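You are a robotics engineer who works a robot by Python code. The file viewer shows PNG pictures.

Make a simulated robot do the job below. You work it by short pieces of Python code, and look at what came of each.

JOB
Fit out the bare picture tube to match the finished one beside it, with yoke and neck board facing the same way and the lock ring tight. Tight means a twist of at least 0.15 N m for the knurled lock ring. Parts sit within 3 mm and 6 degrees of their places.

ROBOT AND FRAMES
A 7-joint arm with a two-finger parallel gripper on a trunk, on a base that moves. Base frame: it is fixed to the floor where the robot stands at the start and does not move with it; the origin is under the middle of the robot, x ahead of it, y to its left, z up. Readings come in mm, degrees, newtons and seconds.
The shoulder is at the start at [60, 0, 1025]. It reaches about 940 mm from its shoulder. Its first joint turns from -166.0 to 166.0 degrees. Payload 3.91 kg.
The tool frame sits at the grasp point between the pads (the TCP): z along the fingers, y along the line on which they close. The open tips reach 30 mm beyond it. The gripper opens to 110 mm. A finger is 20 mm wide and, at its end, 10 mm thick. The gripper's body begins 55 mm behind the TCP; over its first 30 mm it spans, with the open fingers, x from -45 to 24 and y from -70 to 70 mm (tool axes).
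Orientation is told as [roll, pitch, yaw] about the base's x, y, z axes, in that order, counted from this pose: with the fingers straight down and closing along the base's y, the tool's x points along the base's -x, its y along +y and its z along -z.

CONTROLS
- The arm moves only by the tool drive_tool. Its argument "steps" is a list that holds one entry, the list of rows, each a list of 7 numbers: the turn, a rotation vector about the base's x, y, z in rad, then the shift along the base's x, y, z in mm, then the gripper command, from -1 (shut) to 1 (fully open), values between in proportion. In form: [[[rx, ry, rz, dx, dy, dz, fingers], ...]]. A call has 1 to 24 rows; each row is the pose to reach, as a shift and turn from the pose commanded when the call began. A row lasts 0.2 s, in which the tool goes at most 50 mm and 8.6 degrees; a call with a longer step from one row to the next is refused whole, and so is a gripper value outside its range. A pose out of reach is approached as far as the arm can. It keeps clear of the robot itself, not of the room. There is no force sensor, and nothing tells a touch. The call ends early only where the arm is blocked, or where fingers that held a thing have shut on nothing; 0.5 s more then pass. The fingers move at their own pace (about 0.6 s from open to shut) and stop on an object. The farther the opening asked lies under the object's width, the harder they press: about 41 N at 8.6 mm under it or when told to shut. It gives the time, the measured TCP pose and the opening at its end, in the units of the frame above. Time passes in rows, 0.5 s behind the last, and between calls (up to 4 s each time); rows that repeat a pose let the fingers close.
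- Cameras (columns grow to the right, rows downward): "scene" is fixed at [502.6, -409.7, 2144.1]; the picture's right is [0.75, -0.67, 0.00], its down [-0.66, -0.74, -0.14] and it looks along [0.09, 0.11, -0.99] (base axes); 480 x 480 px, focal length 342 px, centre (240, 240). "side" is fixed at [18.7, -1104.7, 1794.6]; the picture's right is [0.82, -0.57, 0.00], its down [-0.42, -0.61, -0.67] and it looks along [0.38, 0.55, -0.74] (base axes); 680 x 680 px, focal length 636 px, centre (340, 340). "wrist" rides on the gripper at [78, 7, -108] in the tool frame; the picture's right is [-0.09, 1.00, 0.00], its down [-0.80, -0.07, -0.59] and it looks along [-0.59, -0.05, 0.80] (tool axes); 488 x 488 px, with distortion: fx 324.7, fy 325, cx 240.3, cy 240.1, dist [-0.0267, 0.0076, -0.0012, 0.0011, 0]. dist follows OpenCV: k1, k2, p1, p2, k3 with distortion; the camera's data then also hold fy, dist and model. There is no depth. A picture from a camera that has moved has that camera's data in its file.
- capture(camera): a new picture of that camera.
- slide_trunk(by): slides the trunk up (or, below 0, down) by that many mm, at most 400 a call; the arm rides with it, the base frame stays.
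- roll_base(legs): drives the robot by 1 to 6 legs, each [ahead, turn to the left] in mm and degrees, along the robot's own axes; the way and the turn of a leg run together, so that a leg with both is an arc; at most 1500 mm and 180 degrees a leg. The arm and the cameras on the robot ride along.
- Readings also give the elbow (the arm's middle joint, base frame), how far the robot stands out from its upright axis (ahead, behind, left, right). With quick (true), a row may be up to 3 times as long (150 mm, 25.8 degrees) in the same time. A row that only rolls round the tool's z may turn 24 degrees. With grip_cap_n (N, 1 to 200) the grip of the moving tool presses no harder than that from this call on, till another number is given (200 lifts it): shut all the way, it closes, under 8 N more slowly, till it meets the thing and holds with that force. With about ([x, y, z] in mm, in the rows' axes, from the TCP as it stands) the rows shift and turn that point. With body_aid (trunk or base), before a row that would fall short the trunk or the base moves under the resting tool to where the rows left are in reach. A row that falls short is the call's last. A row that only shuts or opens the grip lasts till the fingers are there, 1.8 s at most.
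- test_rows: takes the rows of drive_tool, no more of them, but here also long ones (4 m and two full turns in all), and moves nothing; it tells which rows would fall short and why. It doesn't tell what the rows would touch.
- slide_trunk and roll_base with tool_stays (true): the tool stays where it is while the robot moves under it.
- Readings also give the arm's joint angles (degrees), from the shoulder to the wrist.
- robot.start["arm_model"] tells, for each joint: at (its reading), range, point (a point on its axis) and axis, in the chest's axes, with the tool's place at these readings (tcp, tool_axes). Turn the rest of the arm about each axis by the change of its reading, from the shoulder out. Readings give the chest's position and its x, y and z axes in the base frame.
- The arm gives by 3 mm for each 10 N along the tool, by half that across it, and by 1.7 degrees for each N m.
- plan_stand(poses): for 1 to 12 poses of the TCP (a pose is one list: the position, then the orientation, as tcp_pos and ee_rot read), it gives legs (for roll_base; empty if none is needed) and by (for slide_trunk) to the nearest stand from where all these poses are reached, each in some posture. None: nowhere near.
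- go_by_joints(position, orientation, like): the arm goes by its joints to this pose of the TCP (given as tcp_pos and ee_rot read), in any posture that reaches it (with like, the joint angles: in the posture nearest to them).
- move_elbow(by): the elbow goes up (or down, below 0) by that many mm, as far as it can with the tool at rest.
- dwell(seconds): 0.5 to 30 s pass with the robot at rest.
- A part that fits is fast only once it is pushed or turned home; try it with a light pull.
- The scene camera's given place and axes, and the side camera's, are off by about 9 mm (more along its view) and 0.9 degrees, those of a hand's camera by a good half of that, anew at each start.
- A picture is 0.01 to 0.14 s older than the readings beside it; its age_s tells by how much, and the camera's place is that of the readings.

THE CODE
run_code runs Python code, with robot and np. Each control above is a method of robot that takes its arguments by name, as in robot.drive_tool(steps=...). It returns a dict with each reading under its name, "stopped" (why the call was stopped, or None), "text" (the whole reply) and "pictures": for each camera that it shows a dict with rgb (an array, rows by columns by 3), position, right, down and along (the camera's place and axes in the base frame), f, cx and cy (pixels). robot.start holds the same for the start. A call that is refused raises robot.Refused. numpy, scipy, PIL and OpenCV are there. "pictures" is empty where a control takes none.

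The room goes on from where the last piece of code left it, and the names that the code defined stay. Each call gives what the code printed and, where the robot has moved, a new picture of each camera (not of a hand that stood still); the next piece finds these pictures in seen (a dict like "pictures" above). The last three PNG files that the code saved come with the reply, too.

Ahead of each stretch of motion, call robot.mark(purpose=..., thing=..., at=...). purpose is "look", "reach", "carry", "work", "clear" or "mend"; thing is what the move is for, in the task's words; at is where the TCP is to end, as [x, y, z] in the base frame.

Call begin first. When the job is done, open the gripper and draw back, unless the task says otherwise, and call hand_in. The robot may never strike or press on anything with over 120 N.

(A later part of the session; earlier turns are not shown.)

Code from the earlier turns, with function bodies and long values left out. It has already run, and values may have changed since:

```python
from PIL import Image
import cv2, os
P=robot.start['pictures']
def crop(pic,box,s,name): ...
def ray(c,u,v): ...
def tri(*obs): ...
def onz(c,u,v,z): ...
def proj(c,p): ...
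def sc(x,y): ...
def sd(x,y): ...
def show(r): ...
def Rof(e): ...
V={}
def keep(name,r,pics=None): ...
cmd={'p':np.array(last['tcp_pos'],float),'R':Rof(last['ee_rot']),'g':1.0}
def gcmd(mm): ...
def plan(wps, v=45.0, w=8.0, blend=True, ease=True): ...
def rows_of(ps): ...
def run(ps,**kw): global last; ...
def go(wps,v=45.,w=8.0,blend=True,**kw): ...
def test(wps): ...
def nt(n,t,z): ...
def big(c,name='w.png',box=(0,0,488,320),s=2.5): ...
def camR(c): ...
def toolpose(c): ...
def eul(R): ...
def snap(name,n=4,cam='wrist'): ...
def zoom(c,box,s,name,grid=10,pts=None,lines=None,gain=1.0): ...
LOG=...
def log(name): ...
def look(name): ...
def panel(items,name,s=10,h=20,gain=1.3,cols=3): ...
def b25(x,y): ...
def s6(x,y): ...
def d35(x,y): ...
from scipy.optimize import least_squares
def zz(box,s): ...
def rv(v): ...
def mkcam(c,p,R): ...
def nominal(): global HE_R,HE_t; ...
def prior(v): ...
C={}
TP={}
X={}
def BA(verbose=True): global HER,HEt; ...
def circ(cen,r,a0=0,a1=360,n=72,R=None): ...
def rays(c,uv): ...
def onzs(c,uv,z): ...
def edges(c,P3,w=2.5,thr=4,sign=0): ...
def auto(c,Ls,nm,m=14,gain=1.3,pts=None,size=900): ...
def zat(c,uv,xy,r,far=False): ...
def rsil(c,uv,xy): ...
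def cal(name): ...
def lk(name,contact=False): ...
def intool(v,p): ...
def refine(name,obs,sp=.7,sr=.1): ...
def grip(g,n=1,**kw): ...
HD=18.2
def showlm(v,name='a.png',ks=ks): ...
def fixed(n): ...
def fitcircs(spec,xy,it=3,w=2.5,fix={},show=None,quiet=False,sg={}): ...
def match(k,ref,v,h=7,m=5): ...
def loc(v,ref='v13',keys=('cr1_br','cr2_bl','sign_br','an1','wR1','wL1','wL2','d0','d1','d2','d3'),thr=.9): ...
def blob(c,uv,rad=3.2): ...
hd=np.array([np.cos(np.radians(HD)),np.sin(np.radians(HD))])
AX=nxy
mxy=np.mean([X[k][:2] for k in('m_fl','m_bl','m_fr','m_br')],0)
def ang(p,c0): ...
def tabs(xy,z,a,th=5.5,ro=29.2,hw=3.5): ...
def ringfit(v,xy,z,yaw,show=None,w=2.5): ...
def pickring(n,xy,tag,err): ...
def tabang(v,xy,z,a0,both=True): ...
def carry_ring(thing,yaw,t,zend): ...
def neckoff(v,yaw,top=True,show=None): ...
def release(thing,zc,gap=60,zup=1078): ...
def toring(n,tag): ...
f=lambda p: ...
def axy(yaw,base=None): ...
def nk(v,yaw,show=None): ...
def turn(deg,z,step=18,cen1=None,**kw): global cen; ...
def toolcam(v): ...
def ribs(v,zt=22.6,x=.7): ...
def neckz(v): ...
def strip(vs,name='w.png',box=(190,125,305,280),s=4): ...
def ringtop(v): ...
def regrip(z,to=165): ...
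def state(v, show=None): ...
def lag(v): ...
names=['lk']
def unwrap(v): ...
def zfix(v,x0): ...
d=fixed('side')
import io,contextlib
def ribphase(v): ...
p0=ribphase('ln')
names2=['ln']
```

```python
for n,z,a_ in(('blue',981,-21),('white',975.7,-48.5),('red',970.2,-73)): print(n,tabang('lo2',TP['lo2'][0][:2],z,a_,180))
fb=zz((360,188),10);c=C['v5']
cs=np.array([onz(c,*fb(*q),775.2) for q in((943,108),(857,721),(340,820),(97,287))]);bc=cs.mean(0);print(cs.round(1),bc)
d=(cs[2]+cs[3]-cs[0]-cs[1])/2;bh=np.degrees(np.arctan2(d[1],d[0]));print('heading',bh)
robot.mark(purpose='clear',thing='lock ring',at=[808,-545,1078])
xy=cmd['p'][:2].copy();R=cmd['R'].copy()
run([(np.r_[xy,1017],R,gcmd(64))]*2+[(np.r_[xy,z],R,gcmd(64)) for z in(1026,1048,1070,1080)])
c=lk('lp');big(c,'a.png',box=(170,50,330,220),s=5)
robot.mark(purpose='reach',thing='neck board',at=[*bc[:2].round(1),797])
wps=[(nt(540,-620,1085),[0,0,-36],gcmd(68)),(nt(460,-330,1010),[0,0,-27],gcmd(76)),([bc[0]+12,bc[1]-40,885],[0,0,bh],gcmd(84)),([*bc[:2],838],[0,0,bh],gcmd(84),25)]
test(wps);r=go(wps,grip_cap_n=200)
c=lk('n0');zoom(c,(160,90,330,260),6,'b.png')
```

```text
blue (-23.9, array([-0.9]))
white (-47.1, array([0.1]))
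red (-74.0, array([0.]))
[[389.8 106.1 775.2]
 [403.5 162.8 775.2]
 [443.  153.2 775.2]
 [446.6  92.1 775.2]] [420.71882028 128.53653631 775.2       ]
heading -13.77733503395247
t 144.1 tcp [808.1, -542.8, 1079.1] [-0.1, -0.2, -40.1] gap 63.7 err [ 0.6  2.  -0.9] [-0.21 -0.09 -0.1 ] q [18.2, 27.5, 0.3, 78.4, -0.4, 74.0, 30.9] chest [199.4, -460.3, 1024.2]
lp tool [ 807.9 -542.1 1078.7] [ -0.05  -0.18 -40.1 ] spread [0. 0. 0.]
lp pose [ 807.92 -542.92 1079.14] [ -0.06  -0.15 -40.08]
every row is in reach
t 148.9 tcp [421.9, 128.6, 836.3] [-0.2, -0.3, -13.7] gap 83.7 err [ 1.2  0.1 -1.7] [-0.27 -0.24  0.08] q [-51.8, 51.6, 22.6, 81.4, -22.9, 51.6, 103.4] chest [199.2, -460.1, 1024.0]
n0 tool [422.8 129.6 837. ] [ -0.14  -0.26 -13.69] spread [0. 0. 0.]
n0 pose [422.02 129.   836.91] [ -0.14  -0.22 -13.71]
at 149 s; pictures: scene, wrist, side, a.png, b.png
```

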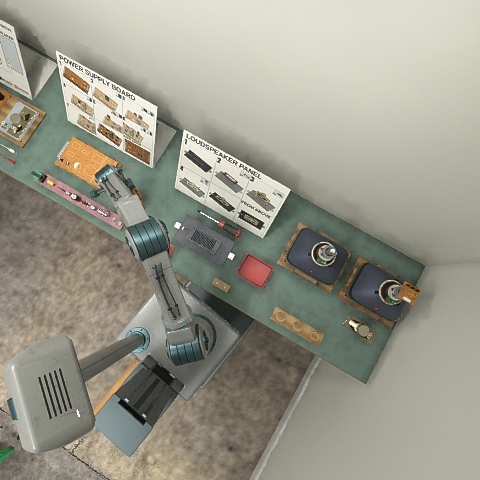

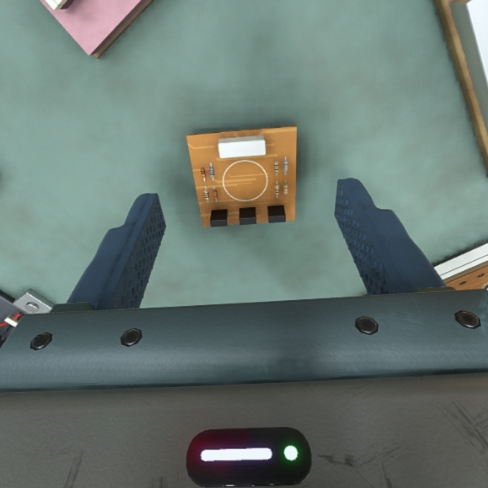

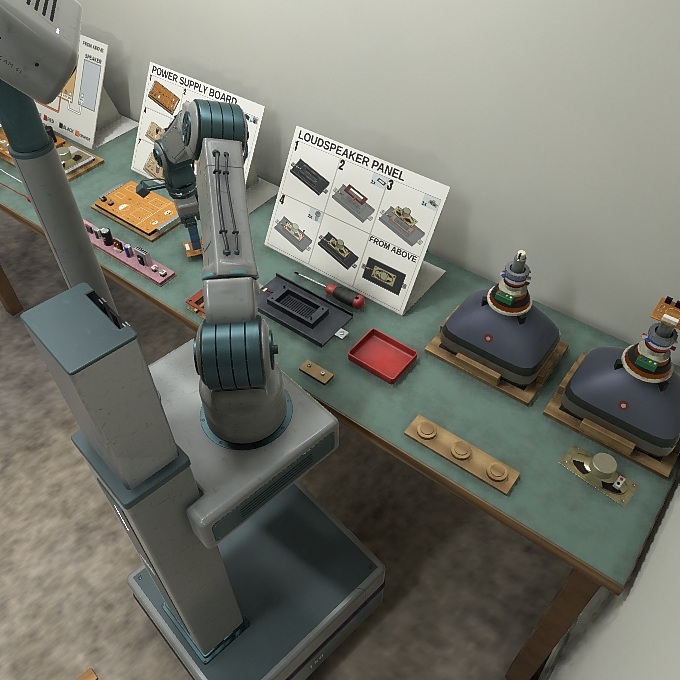

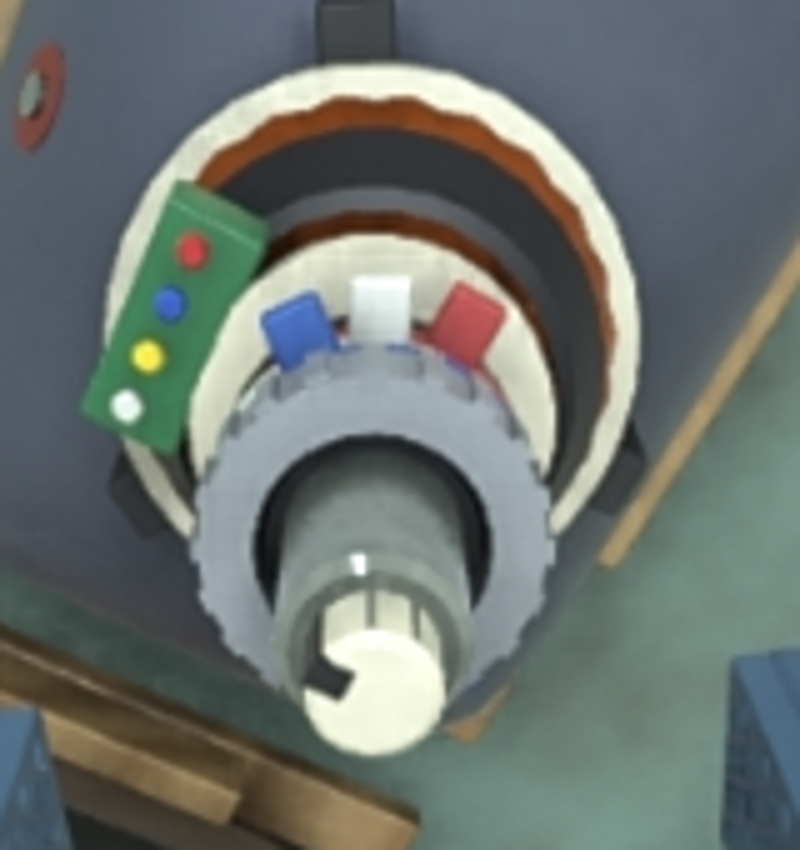

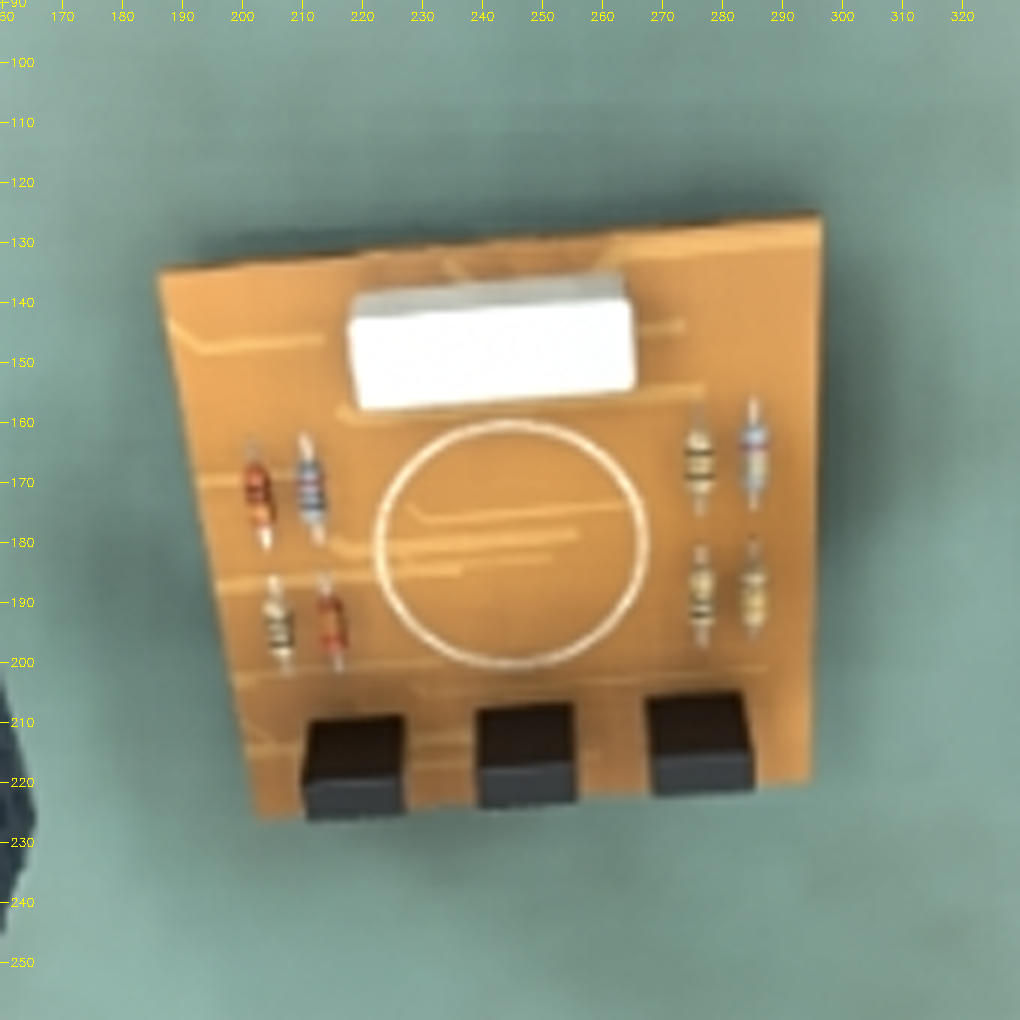

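```python
def boardfit(c,x0,fix='z',skip=False,show=None,w=3):
    # x: cx,cy,z,heading,half size
    x=np.array(x0,float)
    def fr(x): a_=np.radians(x[3]);return np.r_[x[:3]],np.array([np.cos(a_),np.sin(a_),0]),np.array([-np.sin(a_),np.cos(a_),0])
    for it in range(3):
        o,e,f_=fr(x);h=x[4];E=[];Ls=[]
        segs=[(-e,f_,-26,26,0),(e,f_,24.5,28,0),(e,f_,-28,-25.5,0)]+[(s_*f_,e,a0,a1,0) for s_ in(1,-1) for a0,a1 in ([(-27,-16)] if skip else [(-26,26)])]
        for n_,t_,a0,a1,dz in segs:
            P3=np.array([o+h*n_+s*t_ for s in np.linspace(a0,a1,max(4,int((a1-a0)/2)))]);ed=edges(c,P3,w=w if it==0 else 1.5);Ls.append(proj(c,P3))
            if len(ed): E.append(([n_@e,n_@f_],ed))
        def res(y):
            o,e,f_=fr(y);return np.concatenate([((onzs(c,ed,y[2])-o)@(k[0]*e+k[1]*f_)-y[4])/.1 for k,ed in E]+[[(y[2]-x0[2])*(1e3 if fix=='z' else 0),(y[4]-x0[4])*(1e3 if fix=='h' else 0)]])
        s=least_squares(res,x,loss='soft_l1');x=s.x
    if show: auto(c,Ls+[proj(c,circ(x[:3],12.6))],show,size=800)
    print('board',x.round(2),'res mm',(np.median(np.abs(s.fun))*.1).round(2));return x
x=boardfit(C['n0'],[424.5,127.5,775.2,-13.8,29.2],w=5)
print(boardfit(C['v5'],[424.5,127.5,775.2,-13.8,29.2],w=2.5))
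r=go([([x[0]-.5,x[1],812],[0,0,x[3]],gcmd(80),16),([x[0]-.5,x[1],797],None,gcmd(76),10)])
c=lk('n1');x1=boardfit(c,x,skip=True,show='a.png');t=intool('n1',x1[:3]);print(t)
```

```text
board [425.28 126.8  775.2  -13.81  28.83] res mm 0.07
board [425.07 127.19 775.2  -13.95  29.29] res mm 0.1
[425.06995682 127.18651717 775.20000022 -13.95068923  29.29089034]
t 150.2 tcp [424.6, 125.7, 796.1] [-0.2, -0.3, -13.7] gap 76.6 err [-0.2 -1.1 -0.9] [-0.27 -0.24  0.11] q [-52.5, 55.2, 21.0, 81.6, -23.8, 47.7, 103.7] chest [199.3, -460.1, 1024.0]
n1 tool [424.2 127.  795.5] [ -0.17  -0.19 -13.66] spread [0. 0. 0.]
n1 pose [424.46 126.42 796.03] [ -0.15  -0.19 -13.71]
board [424.68 125.89 775.2  -13.88  28.82] res mm 0.06
[-0.27035682 -0.41332824 20.83111906]
at 150 s; pictures: scene, wrist, side, a.png
```

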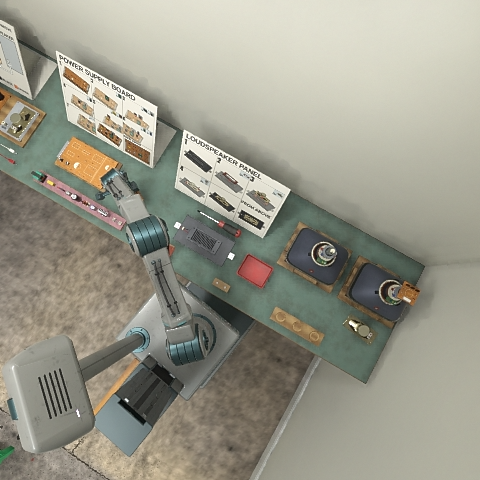

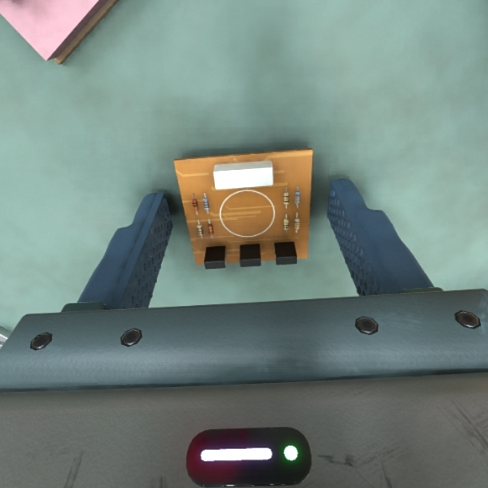

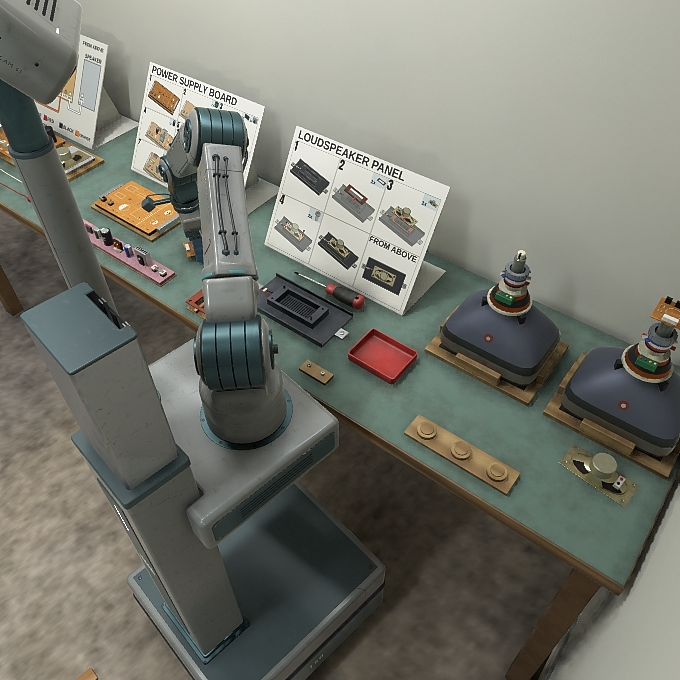

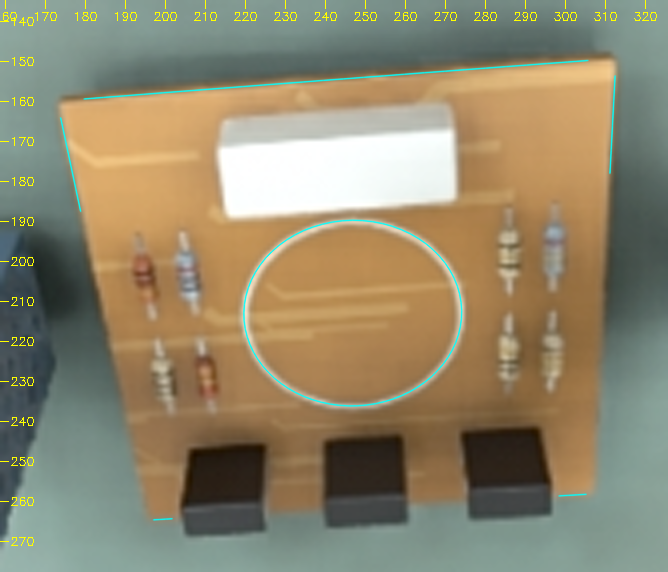

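```python
grip(-1);c=lk('n2')
x2=boardfit(c,x1,skip=True);print(intool('n2',x2[:3]))
x3=boardfit(c,np.r_[x2[:4],29.],fix='h',skip=True,show='a.png');print(intool('n2',x3[:3]),x3[3]-eul(TP['n2'][1])[2])
k=(X['key1']+X['key2'])/2;print('key dir',np.degrees(np.arctan2(*(AX-k[:2])[::-1])))
```

```text
t 151.2 tcp [425.1, 125.9, 796.3] [-0.1, -0.1, -13.7] gap 56.9 err [ 0.3 -0.9 -0.7] [-0.12 -0.07  0.11] q [-52.3, 55.2, 21.1, 81.5, -23.7, 47.7, 103.5] chest [199.3, -460.1, 1024.0]
n2 tool [425.  127.6 796.2] [ -0.18  -0.07 -13.7 ] spread [0. 0. 0.]
n2 pose [425.01 126.77 796.41] [ -0.11  -0.07 -13.72]
board [425.16 126.56 775.2  -14.23  28.92] res mm 0.06
[-0.1687541  -0.12917502 21.20894985]
board [425.38 126.51 774.84 -14.23  29.  ] res mm 0.07
[-0.39408468 -0.12763088 21.56888204] -0.5110266802981229
key dir 23.406328468185876
at 151 s; pictures: scene, wrist, side, a.png
```

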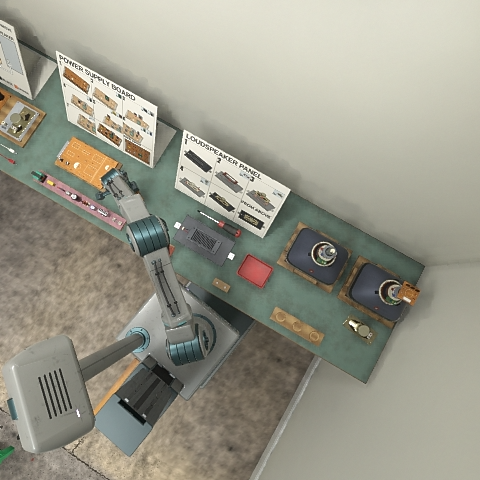

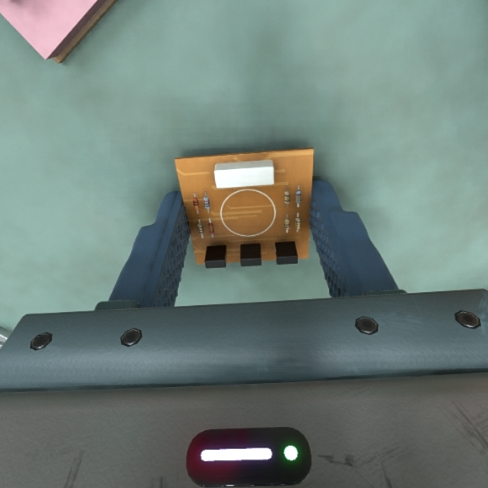

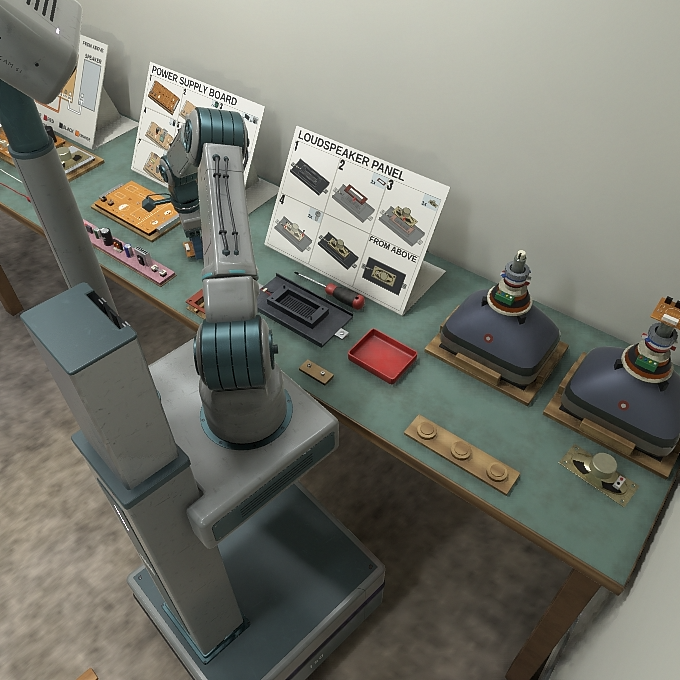

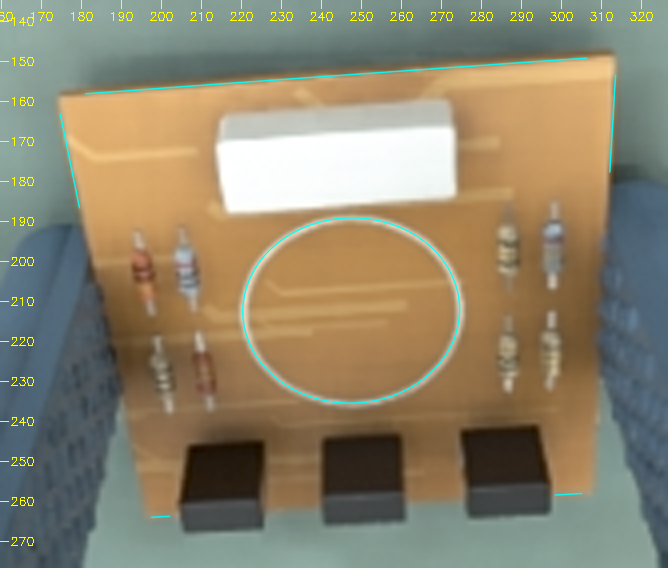

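```python
tl=np.array([-.35,-.1,21.5]);ya=HD+.3;a=axy(ya)
robot.mark(purpose='carry',thing='neck board',at=[808,-545,1058])
p0=cmd['p'].copy()
r=go([([*p0[:2],830],None,-1,18),(nt(455,-130,950),[0,0,-6],-1,42),(nt(500,-520,1088),[0,0,10],-1,45),(nt(585,-725,1092),[0,0,ya-1],-1,38),([*a,1086],[0,0,ya],-1,22),([*a,1075],None,-1,8)])
c=lk('n3');loc('n3','v23');p,R=TP['n3']
x=boardfit(c,np.r_[p+R@tl,ya-.4,29.],fix='h',skip=True);print(intool('n3',x[:3]),'board minus axis',x[:2]-AX)
big(c,box=(150,50,340,280),s=4)
d=fixed('side');zoom(d,(485,215,555,315),9,'a.png',gain=1.3)
```

```text
t 157.2 tcp [809.0, -544.8, 1073.9] [0.1, 0.1, 18.4] gap 56.9 err [ 1.3  0.1 -1.1] [ 0.06  0.13 -0.1 ] q [26.9, 28.4, 12.8, 78.8, -6.4, 73.6, -23.5] chest [199.5, -460.2, 1025.2]
n3 tool [ 808.3 -545.6 1073.9] [ 0.07  0.08 18.41] spread [0. 0. 0.]
n3 pose [ 808.47 -545.12 1074.11] [ 0.07  0.07 18.43]
{'cr1_br': [0.5, 0.8], 'cr2_bl': [0.5, 0.2], 'sign_br': [1.0, 0.5], 'an1': [1.0, 0.8], 'wR1': [0.8, 1.0], 'wL1': [1.0, 0.8], 'wL2': [1.0, 0.8], 'd0': [0.8, 0.8], 'd1': [0.5, 0.8], 'd2': [0.8, 1.0], 'd3': [1.0, 0.8]}
refine [-0.26 -0.48 -0.55 -0.07  0.01 -0.01] [ 808.21 -545.6  1073.57] res 0.33
board [ 808.84 -545.2  1052.52   17.57   29.  ] res mm 0.08
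[-0.76335688  0.1848465  21.0389662 ] board minus axis [ 0.81936803 -0.34827204]
at 157 s; pictures: scene, wrist, side, w.png, a.png
```

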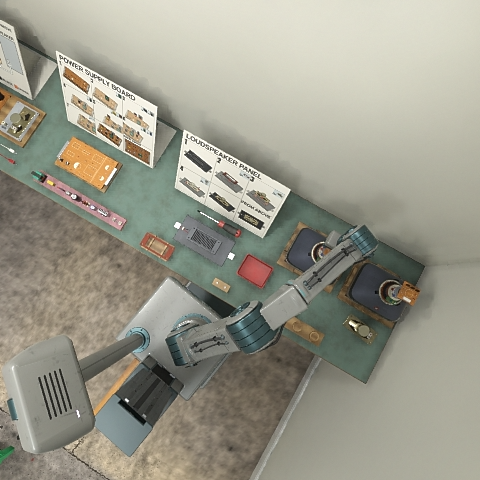

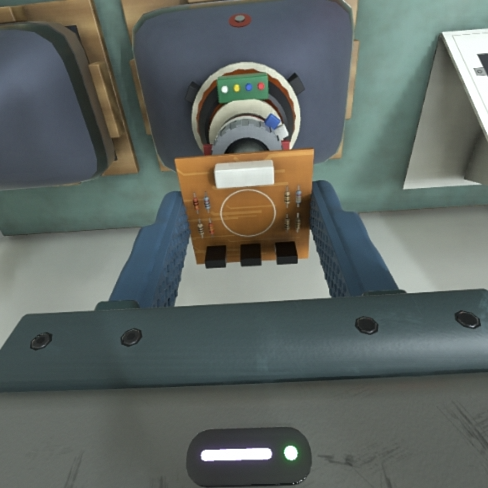

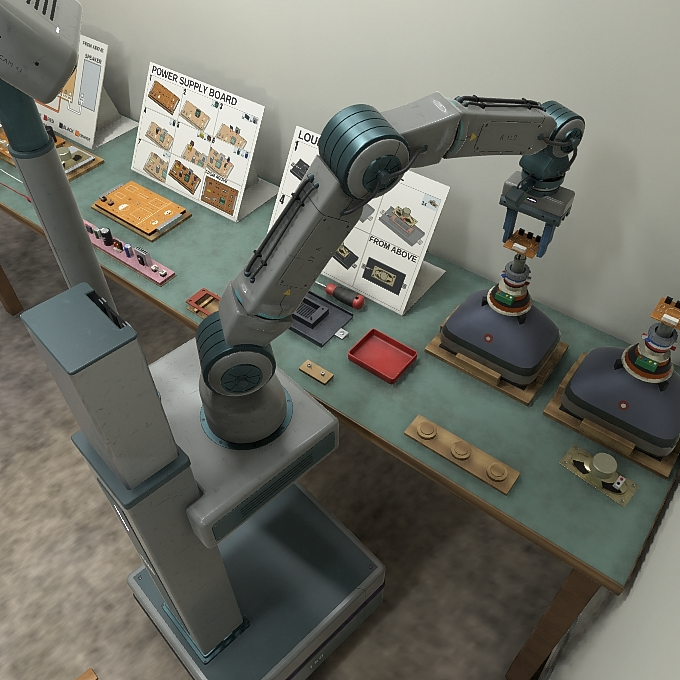

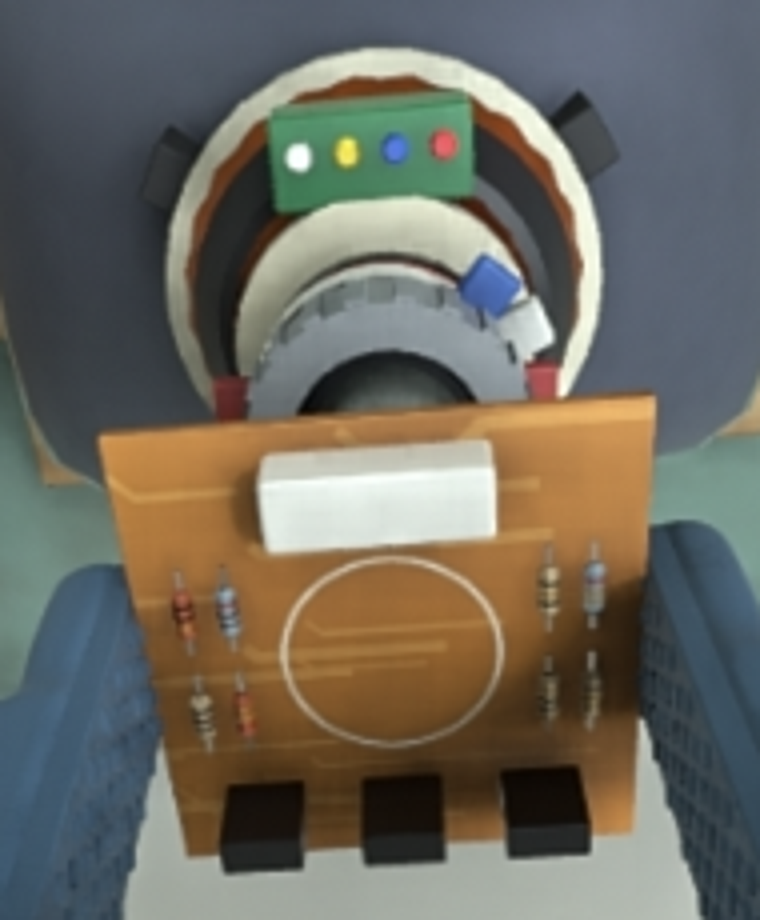

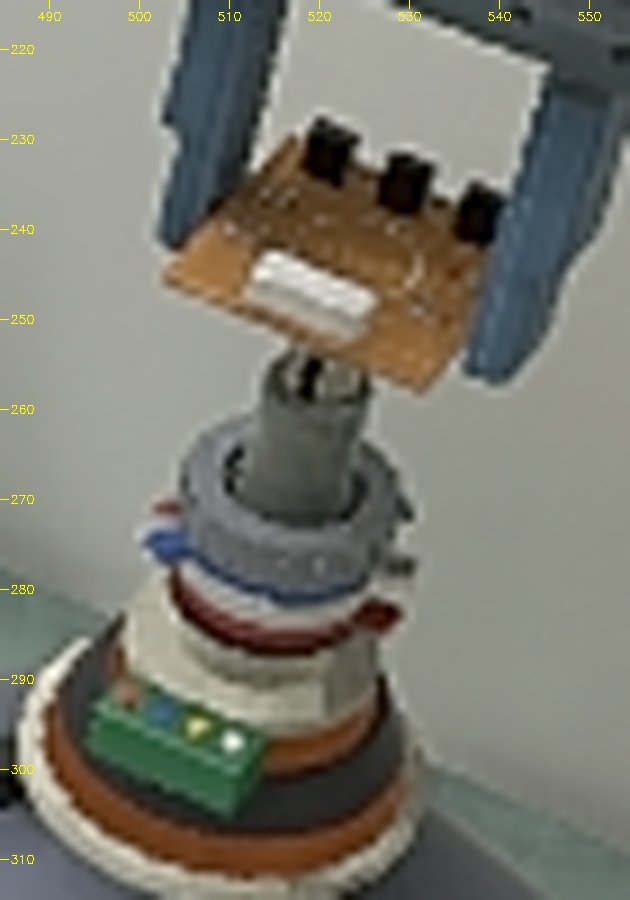

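```python
def bstate(v):
    loc(v,'v23');p,R=TP[v]
    A=V['n3']['rgb'][155:268,200:295].astype(np.float32).mean(2);B=V[v]['rgb'][145:278,190:305].astype(np.float32).mean(2)
    M=np.array([[1,0,10],[0,1,10]],np.float32)
    try: cc,M=cv2.findTransformECC(A,B,M,cv2.MOTION_AFFINE);print('board in hand: shift px',(M@[47,57,1]-[57,67]).round(2),'scale',M[:,:2].round(3).ravel())
    except Exception as e: print('ecc fail')
    x=boardfit(C[v],np.r_[p+R@tl,ya-.4,29.],fix='h',skip=True);print('top z if unslipped',(p[2]-21.5).round(2))
a2=a+[-.3,.4]
r=go([([*a2,1072],[0,0,ya+.2],None,3),([*a2,1062.5],None,None,3)])
c=lk('n4',True);bstate('n4');big(c,box=(150,50,340,280),s=4)
```

```text
t 158.8 tcp [807.5, -545.5, 1064.4] [-0.2, -0.2, 18.9] gap 56.9 err [ 0.1 -1.   1.9] [-0.12 -0.25  0.2 ] q [26.9, 28.4, 12.8, 80.3, -6.6, 71.7, -23.8] chest [199.2, -460.2, 1025.3]
n4 tool [ 807.2 -544.5 1064.3] [-0.26 -0.11 18.86] spread [0. 0. 0.]
n4 pose [ 807.37 -544.99 1064.34] [-0.23 -0.15 18.88]
{'cr1_br': [-0.2, 0.8], 'cr2_bl': [0.0, 0.0], 'sign_br': [0.5, 0.2], 'an1': [0.5, 0.2], 'wR1': [0.2, 0.0], 'wL1': [0.5, 0.0], 'wL2': [0.8, 0.2], 'd0': [0.2, 0.2], 'd1': [0.2, 0.2], 'd2': [0.2, 0.2], 'd3': [0.5, 0.2]}
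refine [ 0.11 -0.2  -0.6  -0.01  0.03  0.02] [ 807.48 -545.19 1063.74] res 0.51
board in hand: shift px [-0.04 -0.04] scale [1.    0.    0.003 0.997]
board [ 807.73 -545.34 1042.47   18.36   29.  ] res mm 0.15
top z if unslipped 1042.24
at 159 s; pictures: scene, wrist, side, w.png
```

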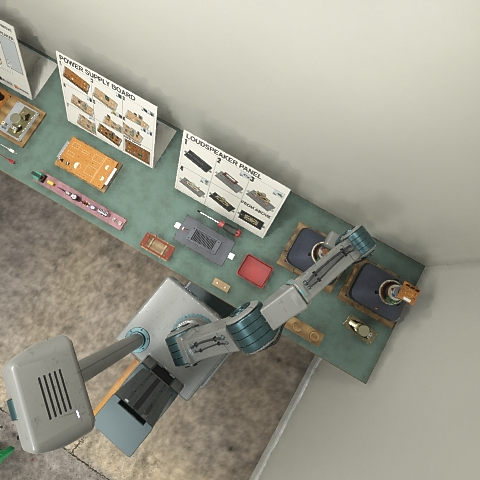

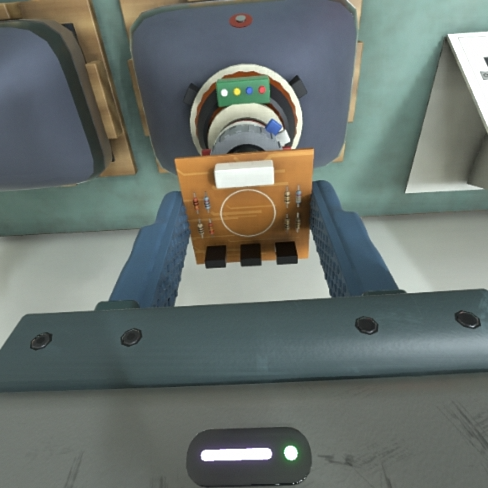

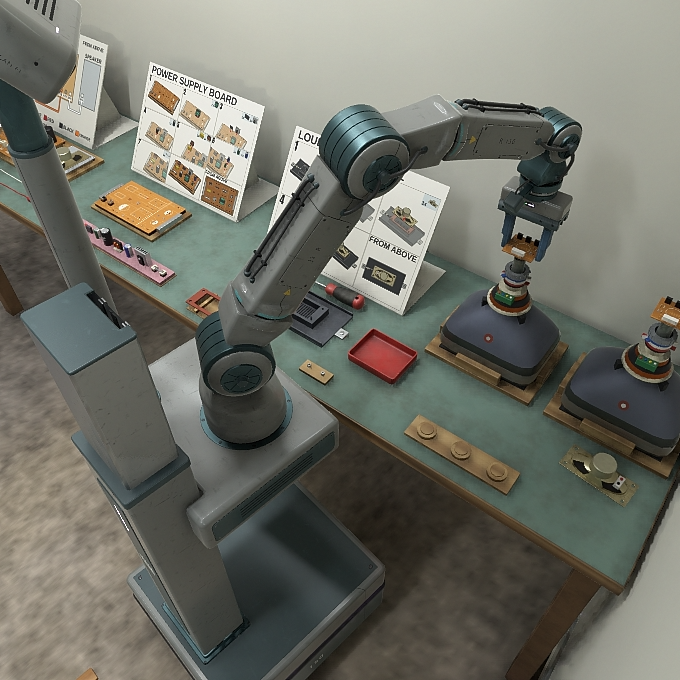

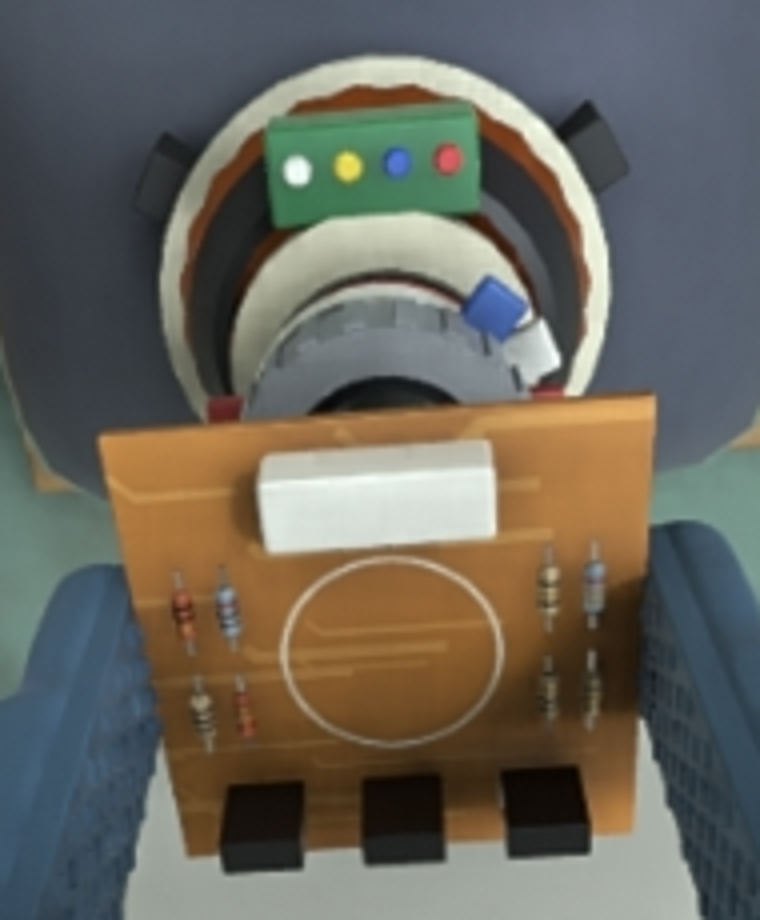

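```python
robot.mark(purpose='work',thing='neck board',at=[808,-545,1058])
r=go([([*a2,1054],None,None,2)])
c=lk('n5',True);bstate('n5');big(c,box=(150,50,340,280),s=4)
```

```text
t 160.3 tcp [807.3, -545.8, 1059.3] [-0.2, -0.3, 18.9] gap 56.9 err [-0.1 -1.3  5.3] [-0.09 -0.35  0.2 ] q [26.8, 28.6, 12.8, 81.0, -6.6, 70.7, -23.7] chest [199.0, -460.2, 1025.2]
n5 tool [ 808.5 -545.9 1059.3] [-0.32 -0.23 18.89] spread [0. 0. 0.]
n5 pose [ 807.9  -545.83 1059.28] [-0.26 -0.27 18.89]
{'cr1_br': [-1.0, 1.2], 'cr2_bl': [-0.5, 0.5], 'sign_br': [0.2, 0.8], 'an1': [-0.5, 0.8], 'wR1': [-0.8, 0.8], 'wL1': [-0.8, 0.8], 'wL2': [-0.5, 1.0], 'd0': [-1.0, 1.0], 'd1': [-1.2, 1.0], 'd2': [-1.2, 1.0], 'd3': [-1.0, 1.0]}
refine [-0.43  0.61 -1.03 -0.05  0.04  0.01] [ 807.46 -545.21 1058.25] res 0.57
board in hand: shift px [-0.05 -0.04] scale [ 0.999 -0.     0.003  0.997]
board [ 807.78 -545.39 1037.01   18.33   29.  ] res mm 0.1
top z if unslipped 1036.75
at 160 s; pictures: scene, wrist, side, w.png
```

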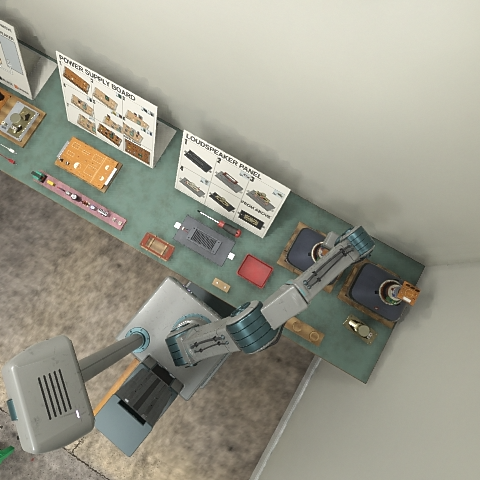

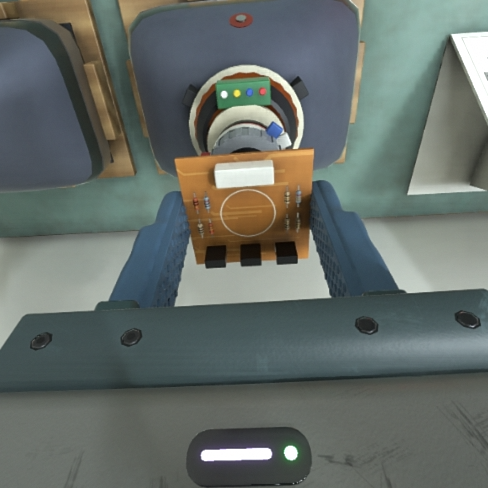

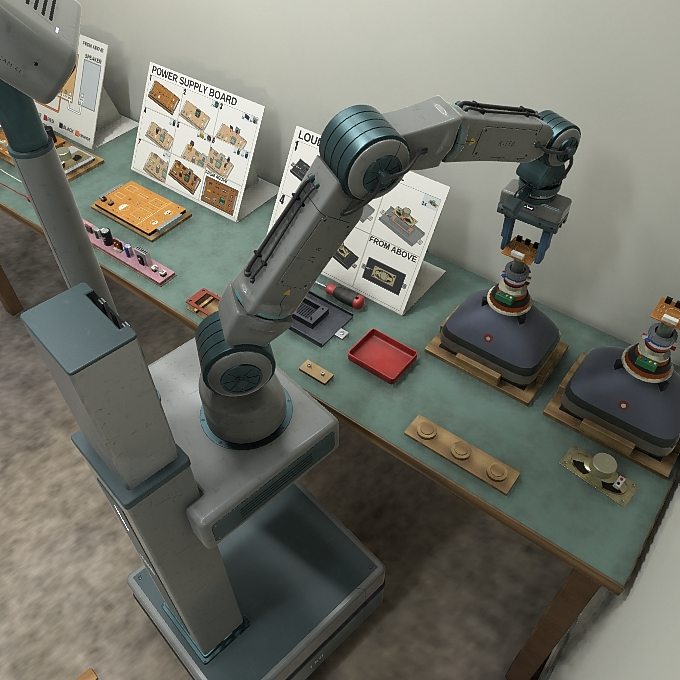

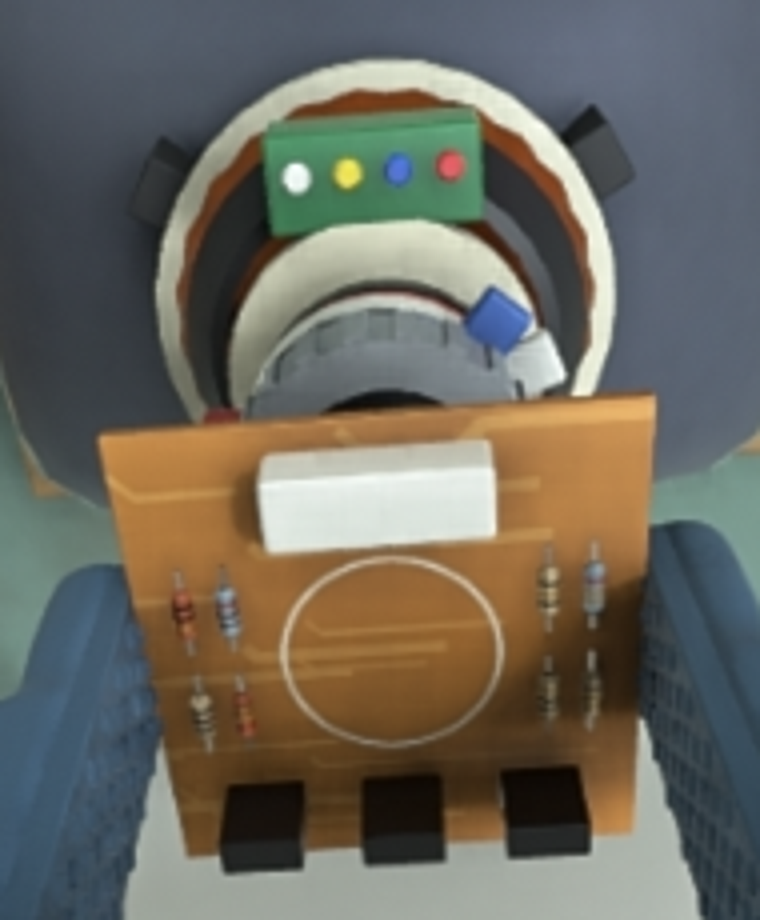

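```python
r=go([([*a2,1049.5],None,None,2.3)])
c=lk('n6',True);bstate('n6')
zs=r['tcp_pos'][2]
r=go([([*a2,zs+2.8],None,None,4.5)])
c=lk('n7',True);bstate('n7');big(c,box=(150,50,340,280),s=4)
```

```text
t 160.9 tcp [807.3, -545.6, 1059.3] [-0.5, -0.2, 18.8] gap 56.9 err [-0.1 -1.1  9.8] [-0.41 -0.35  0.1 ] q [26.7, 28.7, 12.7, 81.0, -6.8, 70.6, -23.5] chest [198.6, -461.0, 1025.6]
n6 tool [ 808.1 -544.1 1058.2] [-0.48 -0.23 18.82] spread [0. 0. 0.]
n6 pose [ 807.7  -544.87 1058.73] [-0.49 -0.21 18.81]
{'cr1_br': [-0.2, 1.0], 'cr2_bl': [0.0, 0.2], 'sign_br': [1.0, 0.8], 'an1': [0.5, 0.5], 'wR1': [0.5, 0.5], 'wL1': [0.5, 0.8], 'wL2': [0.5, 0.8], 'd0': [0.0, 0.8], 'd1': [0.0, 1.0], 'd2': [0.0, 1.0], 'd3': [0.5, 0.8]}
refine [-0.22 -0.08 -0.92 -0.07  0.01  0.04] [ 807.48 -544.95 1057.81] res 0.51
board in hand: shift px [-0.05 -0.03] scale [ 1.    -0.     0.003  0.997]
board [ 807.81 -545.18 1036.55   18.41   29.  ] res mm 0.1
top z if unslipped 1036.31
t 161.9 tcp [807.6, -545.7, 1059.3] [-0.2, 0.2, 18.8] gap 56.9 err [ 0.2 -1.2 -2.8] [-0.25  0.13  0.1 ] q [26.7, 28.7, 12.7, 80.8, -6.7, 71.3, -23.7] chest [200.3, -460.6, 1023.9]
n7 tool [ 808.6 -545.5 1056.6] [-0.19  0.13 18.83] spread [0. 0. 0.]
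n7 pose [ 808.09 -545.61 1057.93] [-0.2   0.17 18.82]
{'cr1_br': [-0.5, 0.8], 'cr2_bl': [-0.5, -0.2], 'sign_br': [-0.2, 0.5], 'an1': [-0.5, 0.2], 'wR1': [-0.2, 0.2], 'wL1': [-0.8, 0.5], 'wL2': [-0.5, 0.5], 'd0': [-0.8, 0.0], 'd1': [-1.0, 0.5], 'd2': [-0.8, 0.5], 'd3': [-0.8, 0.5]}
refine [-0.26  0.45 -0.22 -0.02  0.02  0.04] [ 807.83 -545.16 1057.7 ] res 0.55
board in hand: shift px [-0.04 -0.02] scale [ 1.    -0.     0.004  0.998]
board [ 808.24 -545.29 1036.     18.21   29.  ] res mm 0.08
top z if unslipped 1036.2
at 162 s; pictures: scene, wrist, side, w.png
```

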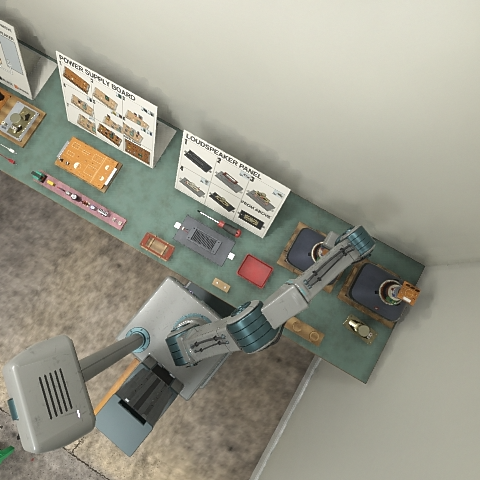

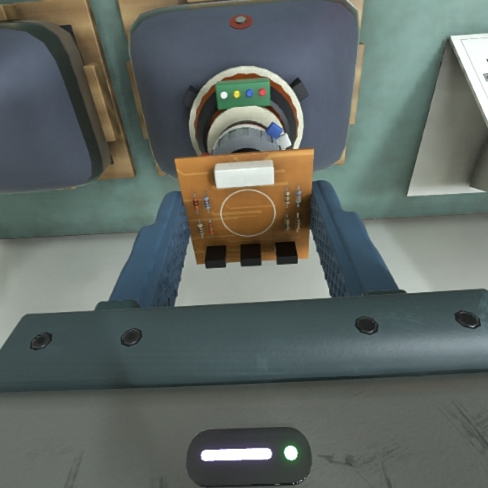

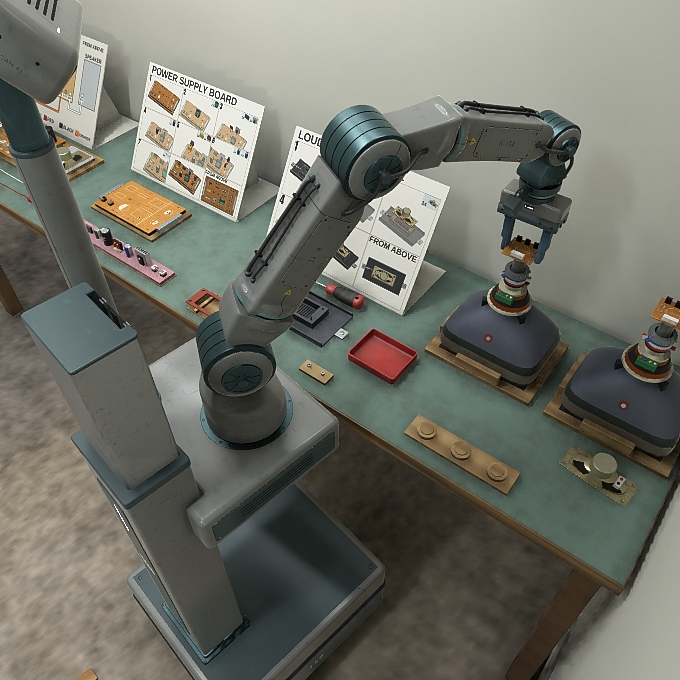

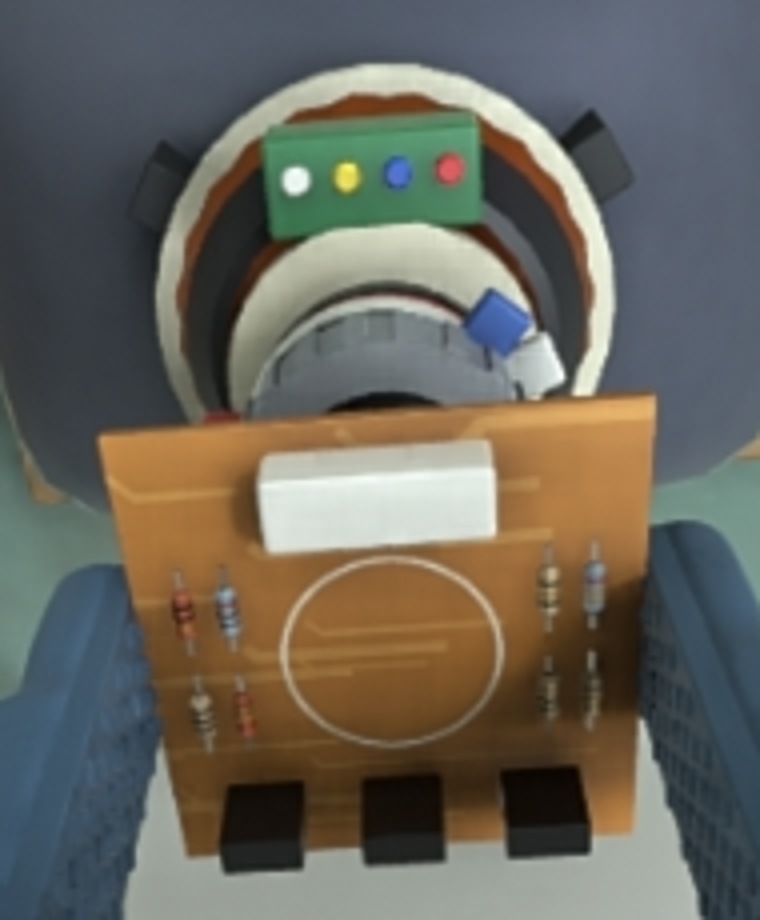

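```python
pv=LOG['v1']['cmd_p']+np.r_[AX-mxy,0]
robot.mark(purpose='clear',thing='neck board',at=[640,-545,1110])
R=cmd['R'].copy()
run([(np.r_[a2,1060],R,-1),(np.r_[a2,1060],R,1),(np.r_[a2,1060],R,1)])
r=go([([*(a2-52*hd),1064],[0,-12,15],1,25),(pv,[0,-25,10],1,25)])
c=lk('f0')
r=go([([640,-545,1110],[0,-25,10],1,35)])
lk('f1')
strip(['v1','f0'],box=(165,70,295,300),s=4.5)
d=fixed('side');zoom(d,(410,225,680,480),4,'a.png',grid=0,gain=1.2)
s_=fixed('scene');Image.fromarray(np.hstack([cv2.resize(im[60:400,0:440],None,fx=1.7,fy=1.7,interpolation=cv2.INTER_CUBIC) for im in(P['scene']['rgb'],s_['rgb'])])).save('b.png')
```

```text
t 163.0 tcp [807.1, -544.2, 1059.3] [0.0, -0.3, 19.0] gap 109.8 err [-0.3  0.3 -0.7] [ 0.1  -0.28  0.3 ] q [26.8, 28.5, 12.8, 80.9, -6.4, 71.0, -23.8] chest [199.8, -460.3, 1024.2]
t 164.4 tcp [723.1, -544.0, 1064.0] [0.0, -25.4, 9.9] gap 109.8 err [-1.1  0.2 -1. ] [ 0.07 -0.39 -0.1 ] q [38.8, 5.8, 15.3, 115.7, 15.2, 36.5, -35.6] chest [199.3, -460.7, 1024.5]
f0 tool [ 723.6 -542.4 1065. ] [  0.15 -25.39   9.76] spread [0. 0. 0.]
f0 pose [ 723.51 -543.41 1064.58] [  0.06 -25.32   9.86]
t 165.6 tcp [640.2, -545.2, 1109.6] [0.1, -25.3, 9.9] gap 109.8 err [ 0.2 -0.2 -0.4] [ 0.14 -0.28 -0.06] q [41.5, -8.8, 11.2, 123.2, 20.8, 45.3, -43.5] chest [199.7, -460.8, 1024.5]
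f1 tool [ 640.7 -544.5 1108.6] [  0.05 -25.23   9.97] spread [0. 0. 0.]
f1 pose [ 640.35 -544.88 1109.3 ] [  0.06 -25.21   9.95]
at 166 s; pictures: scene, wrist, side, w.png, a.png, b.png
```

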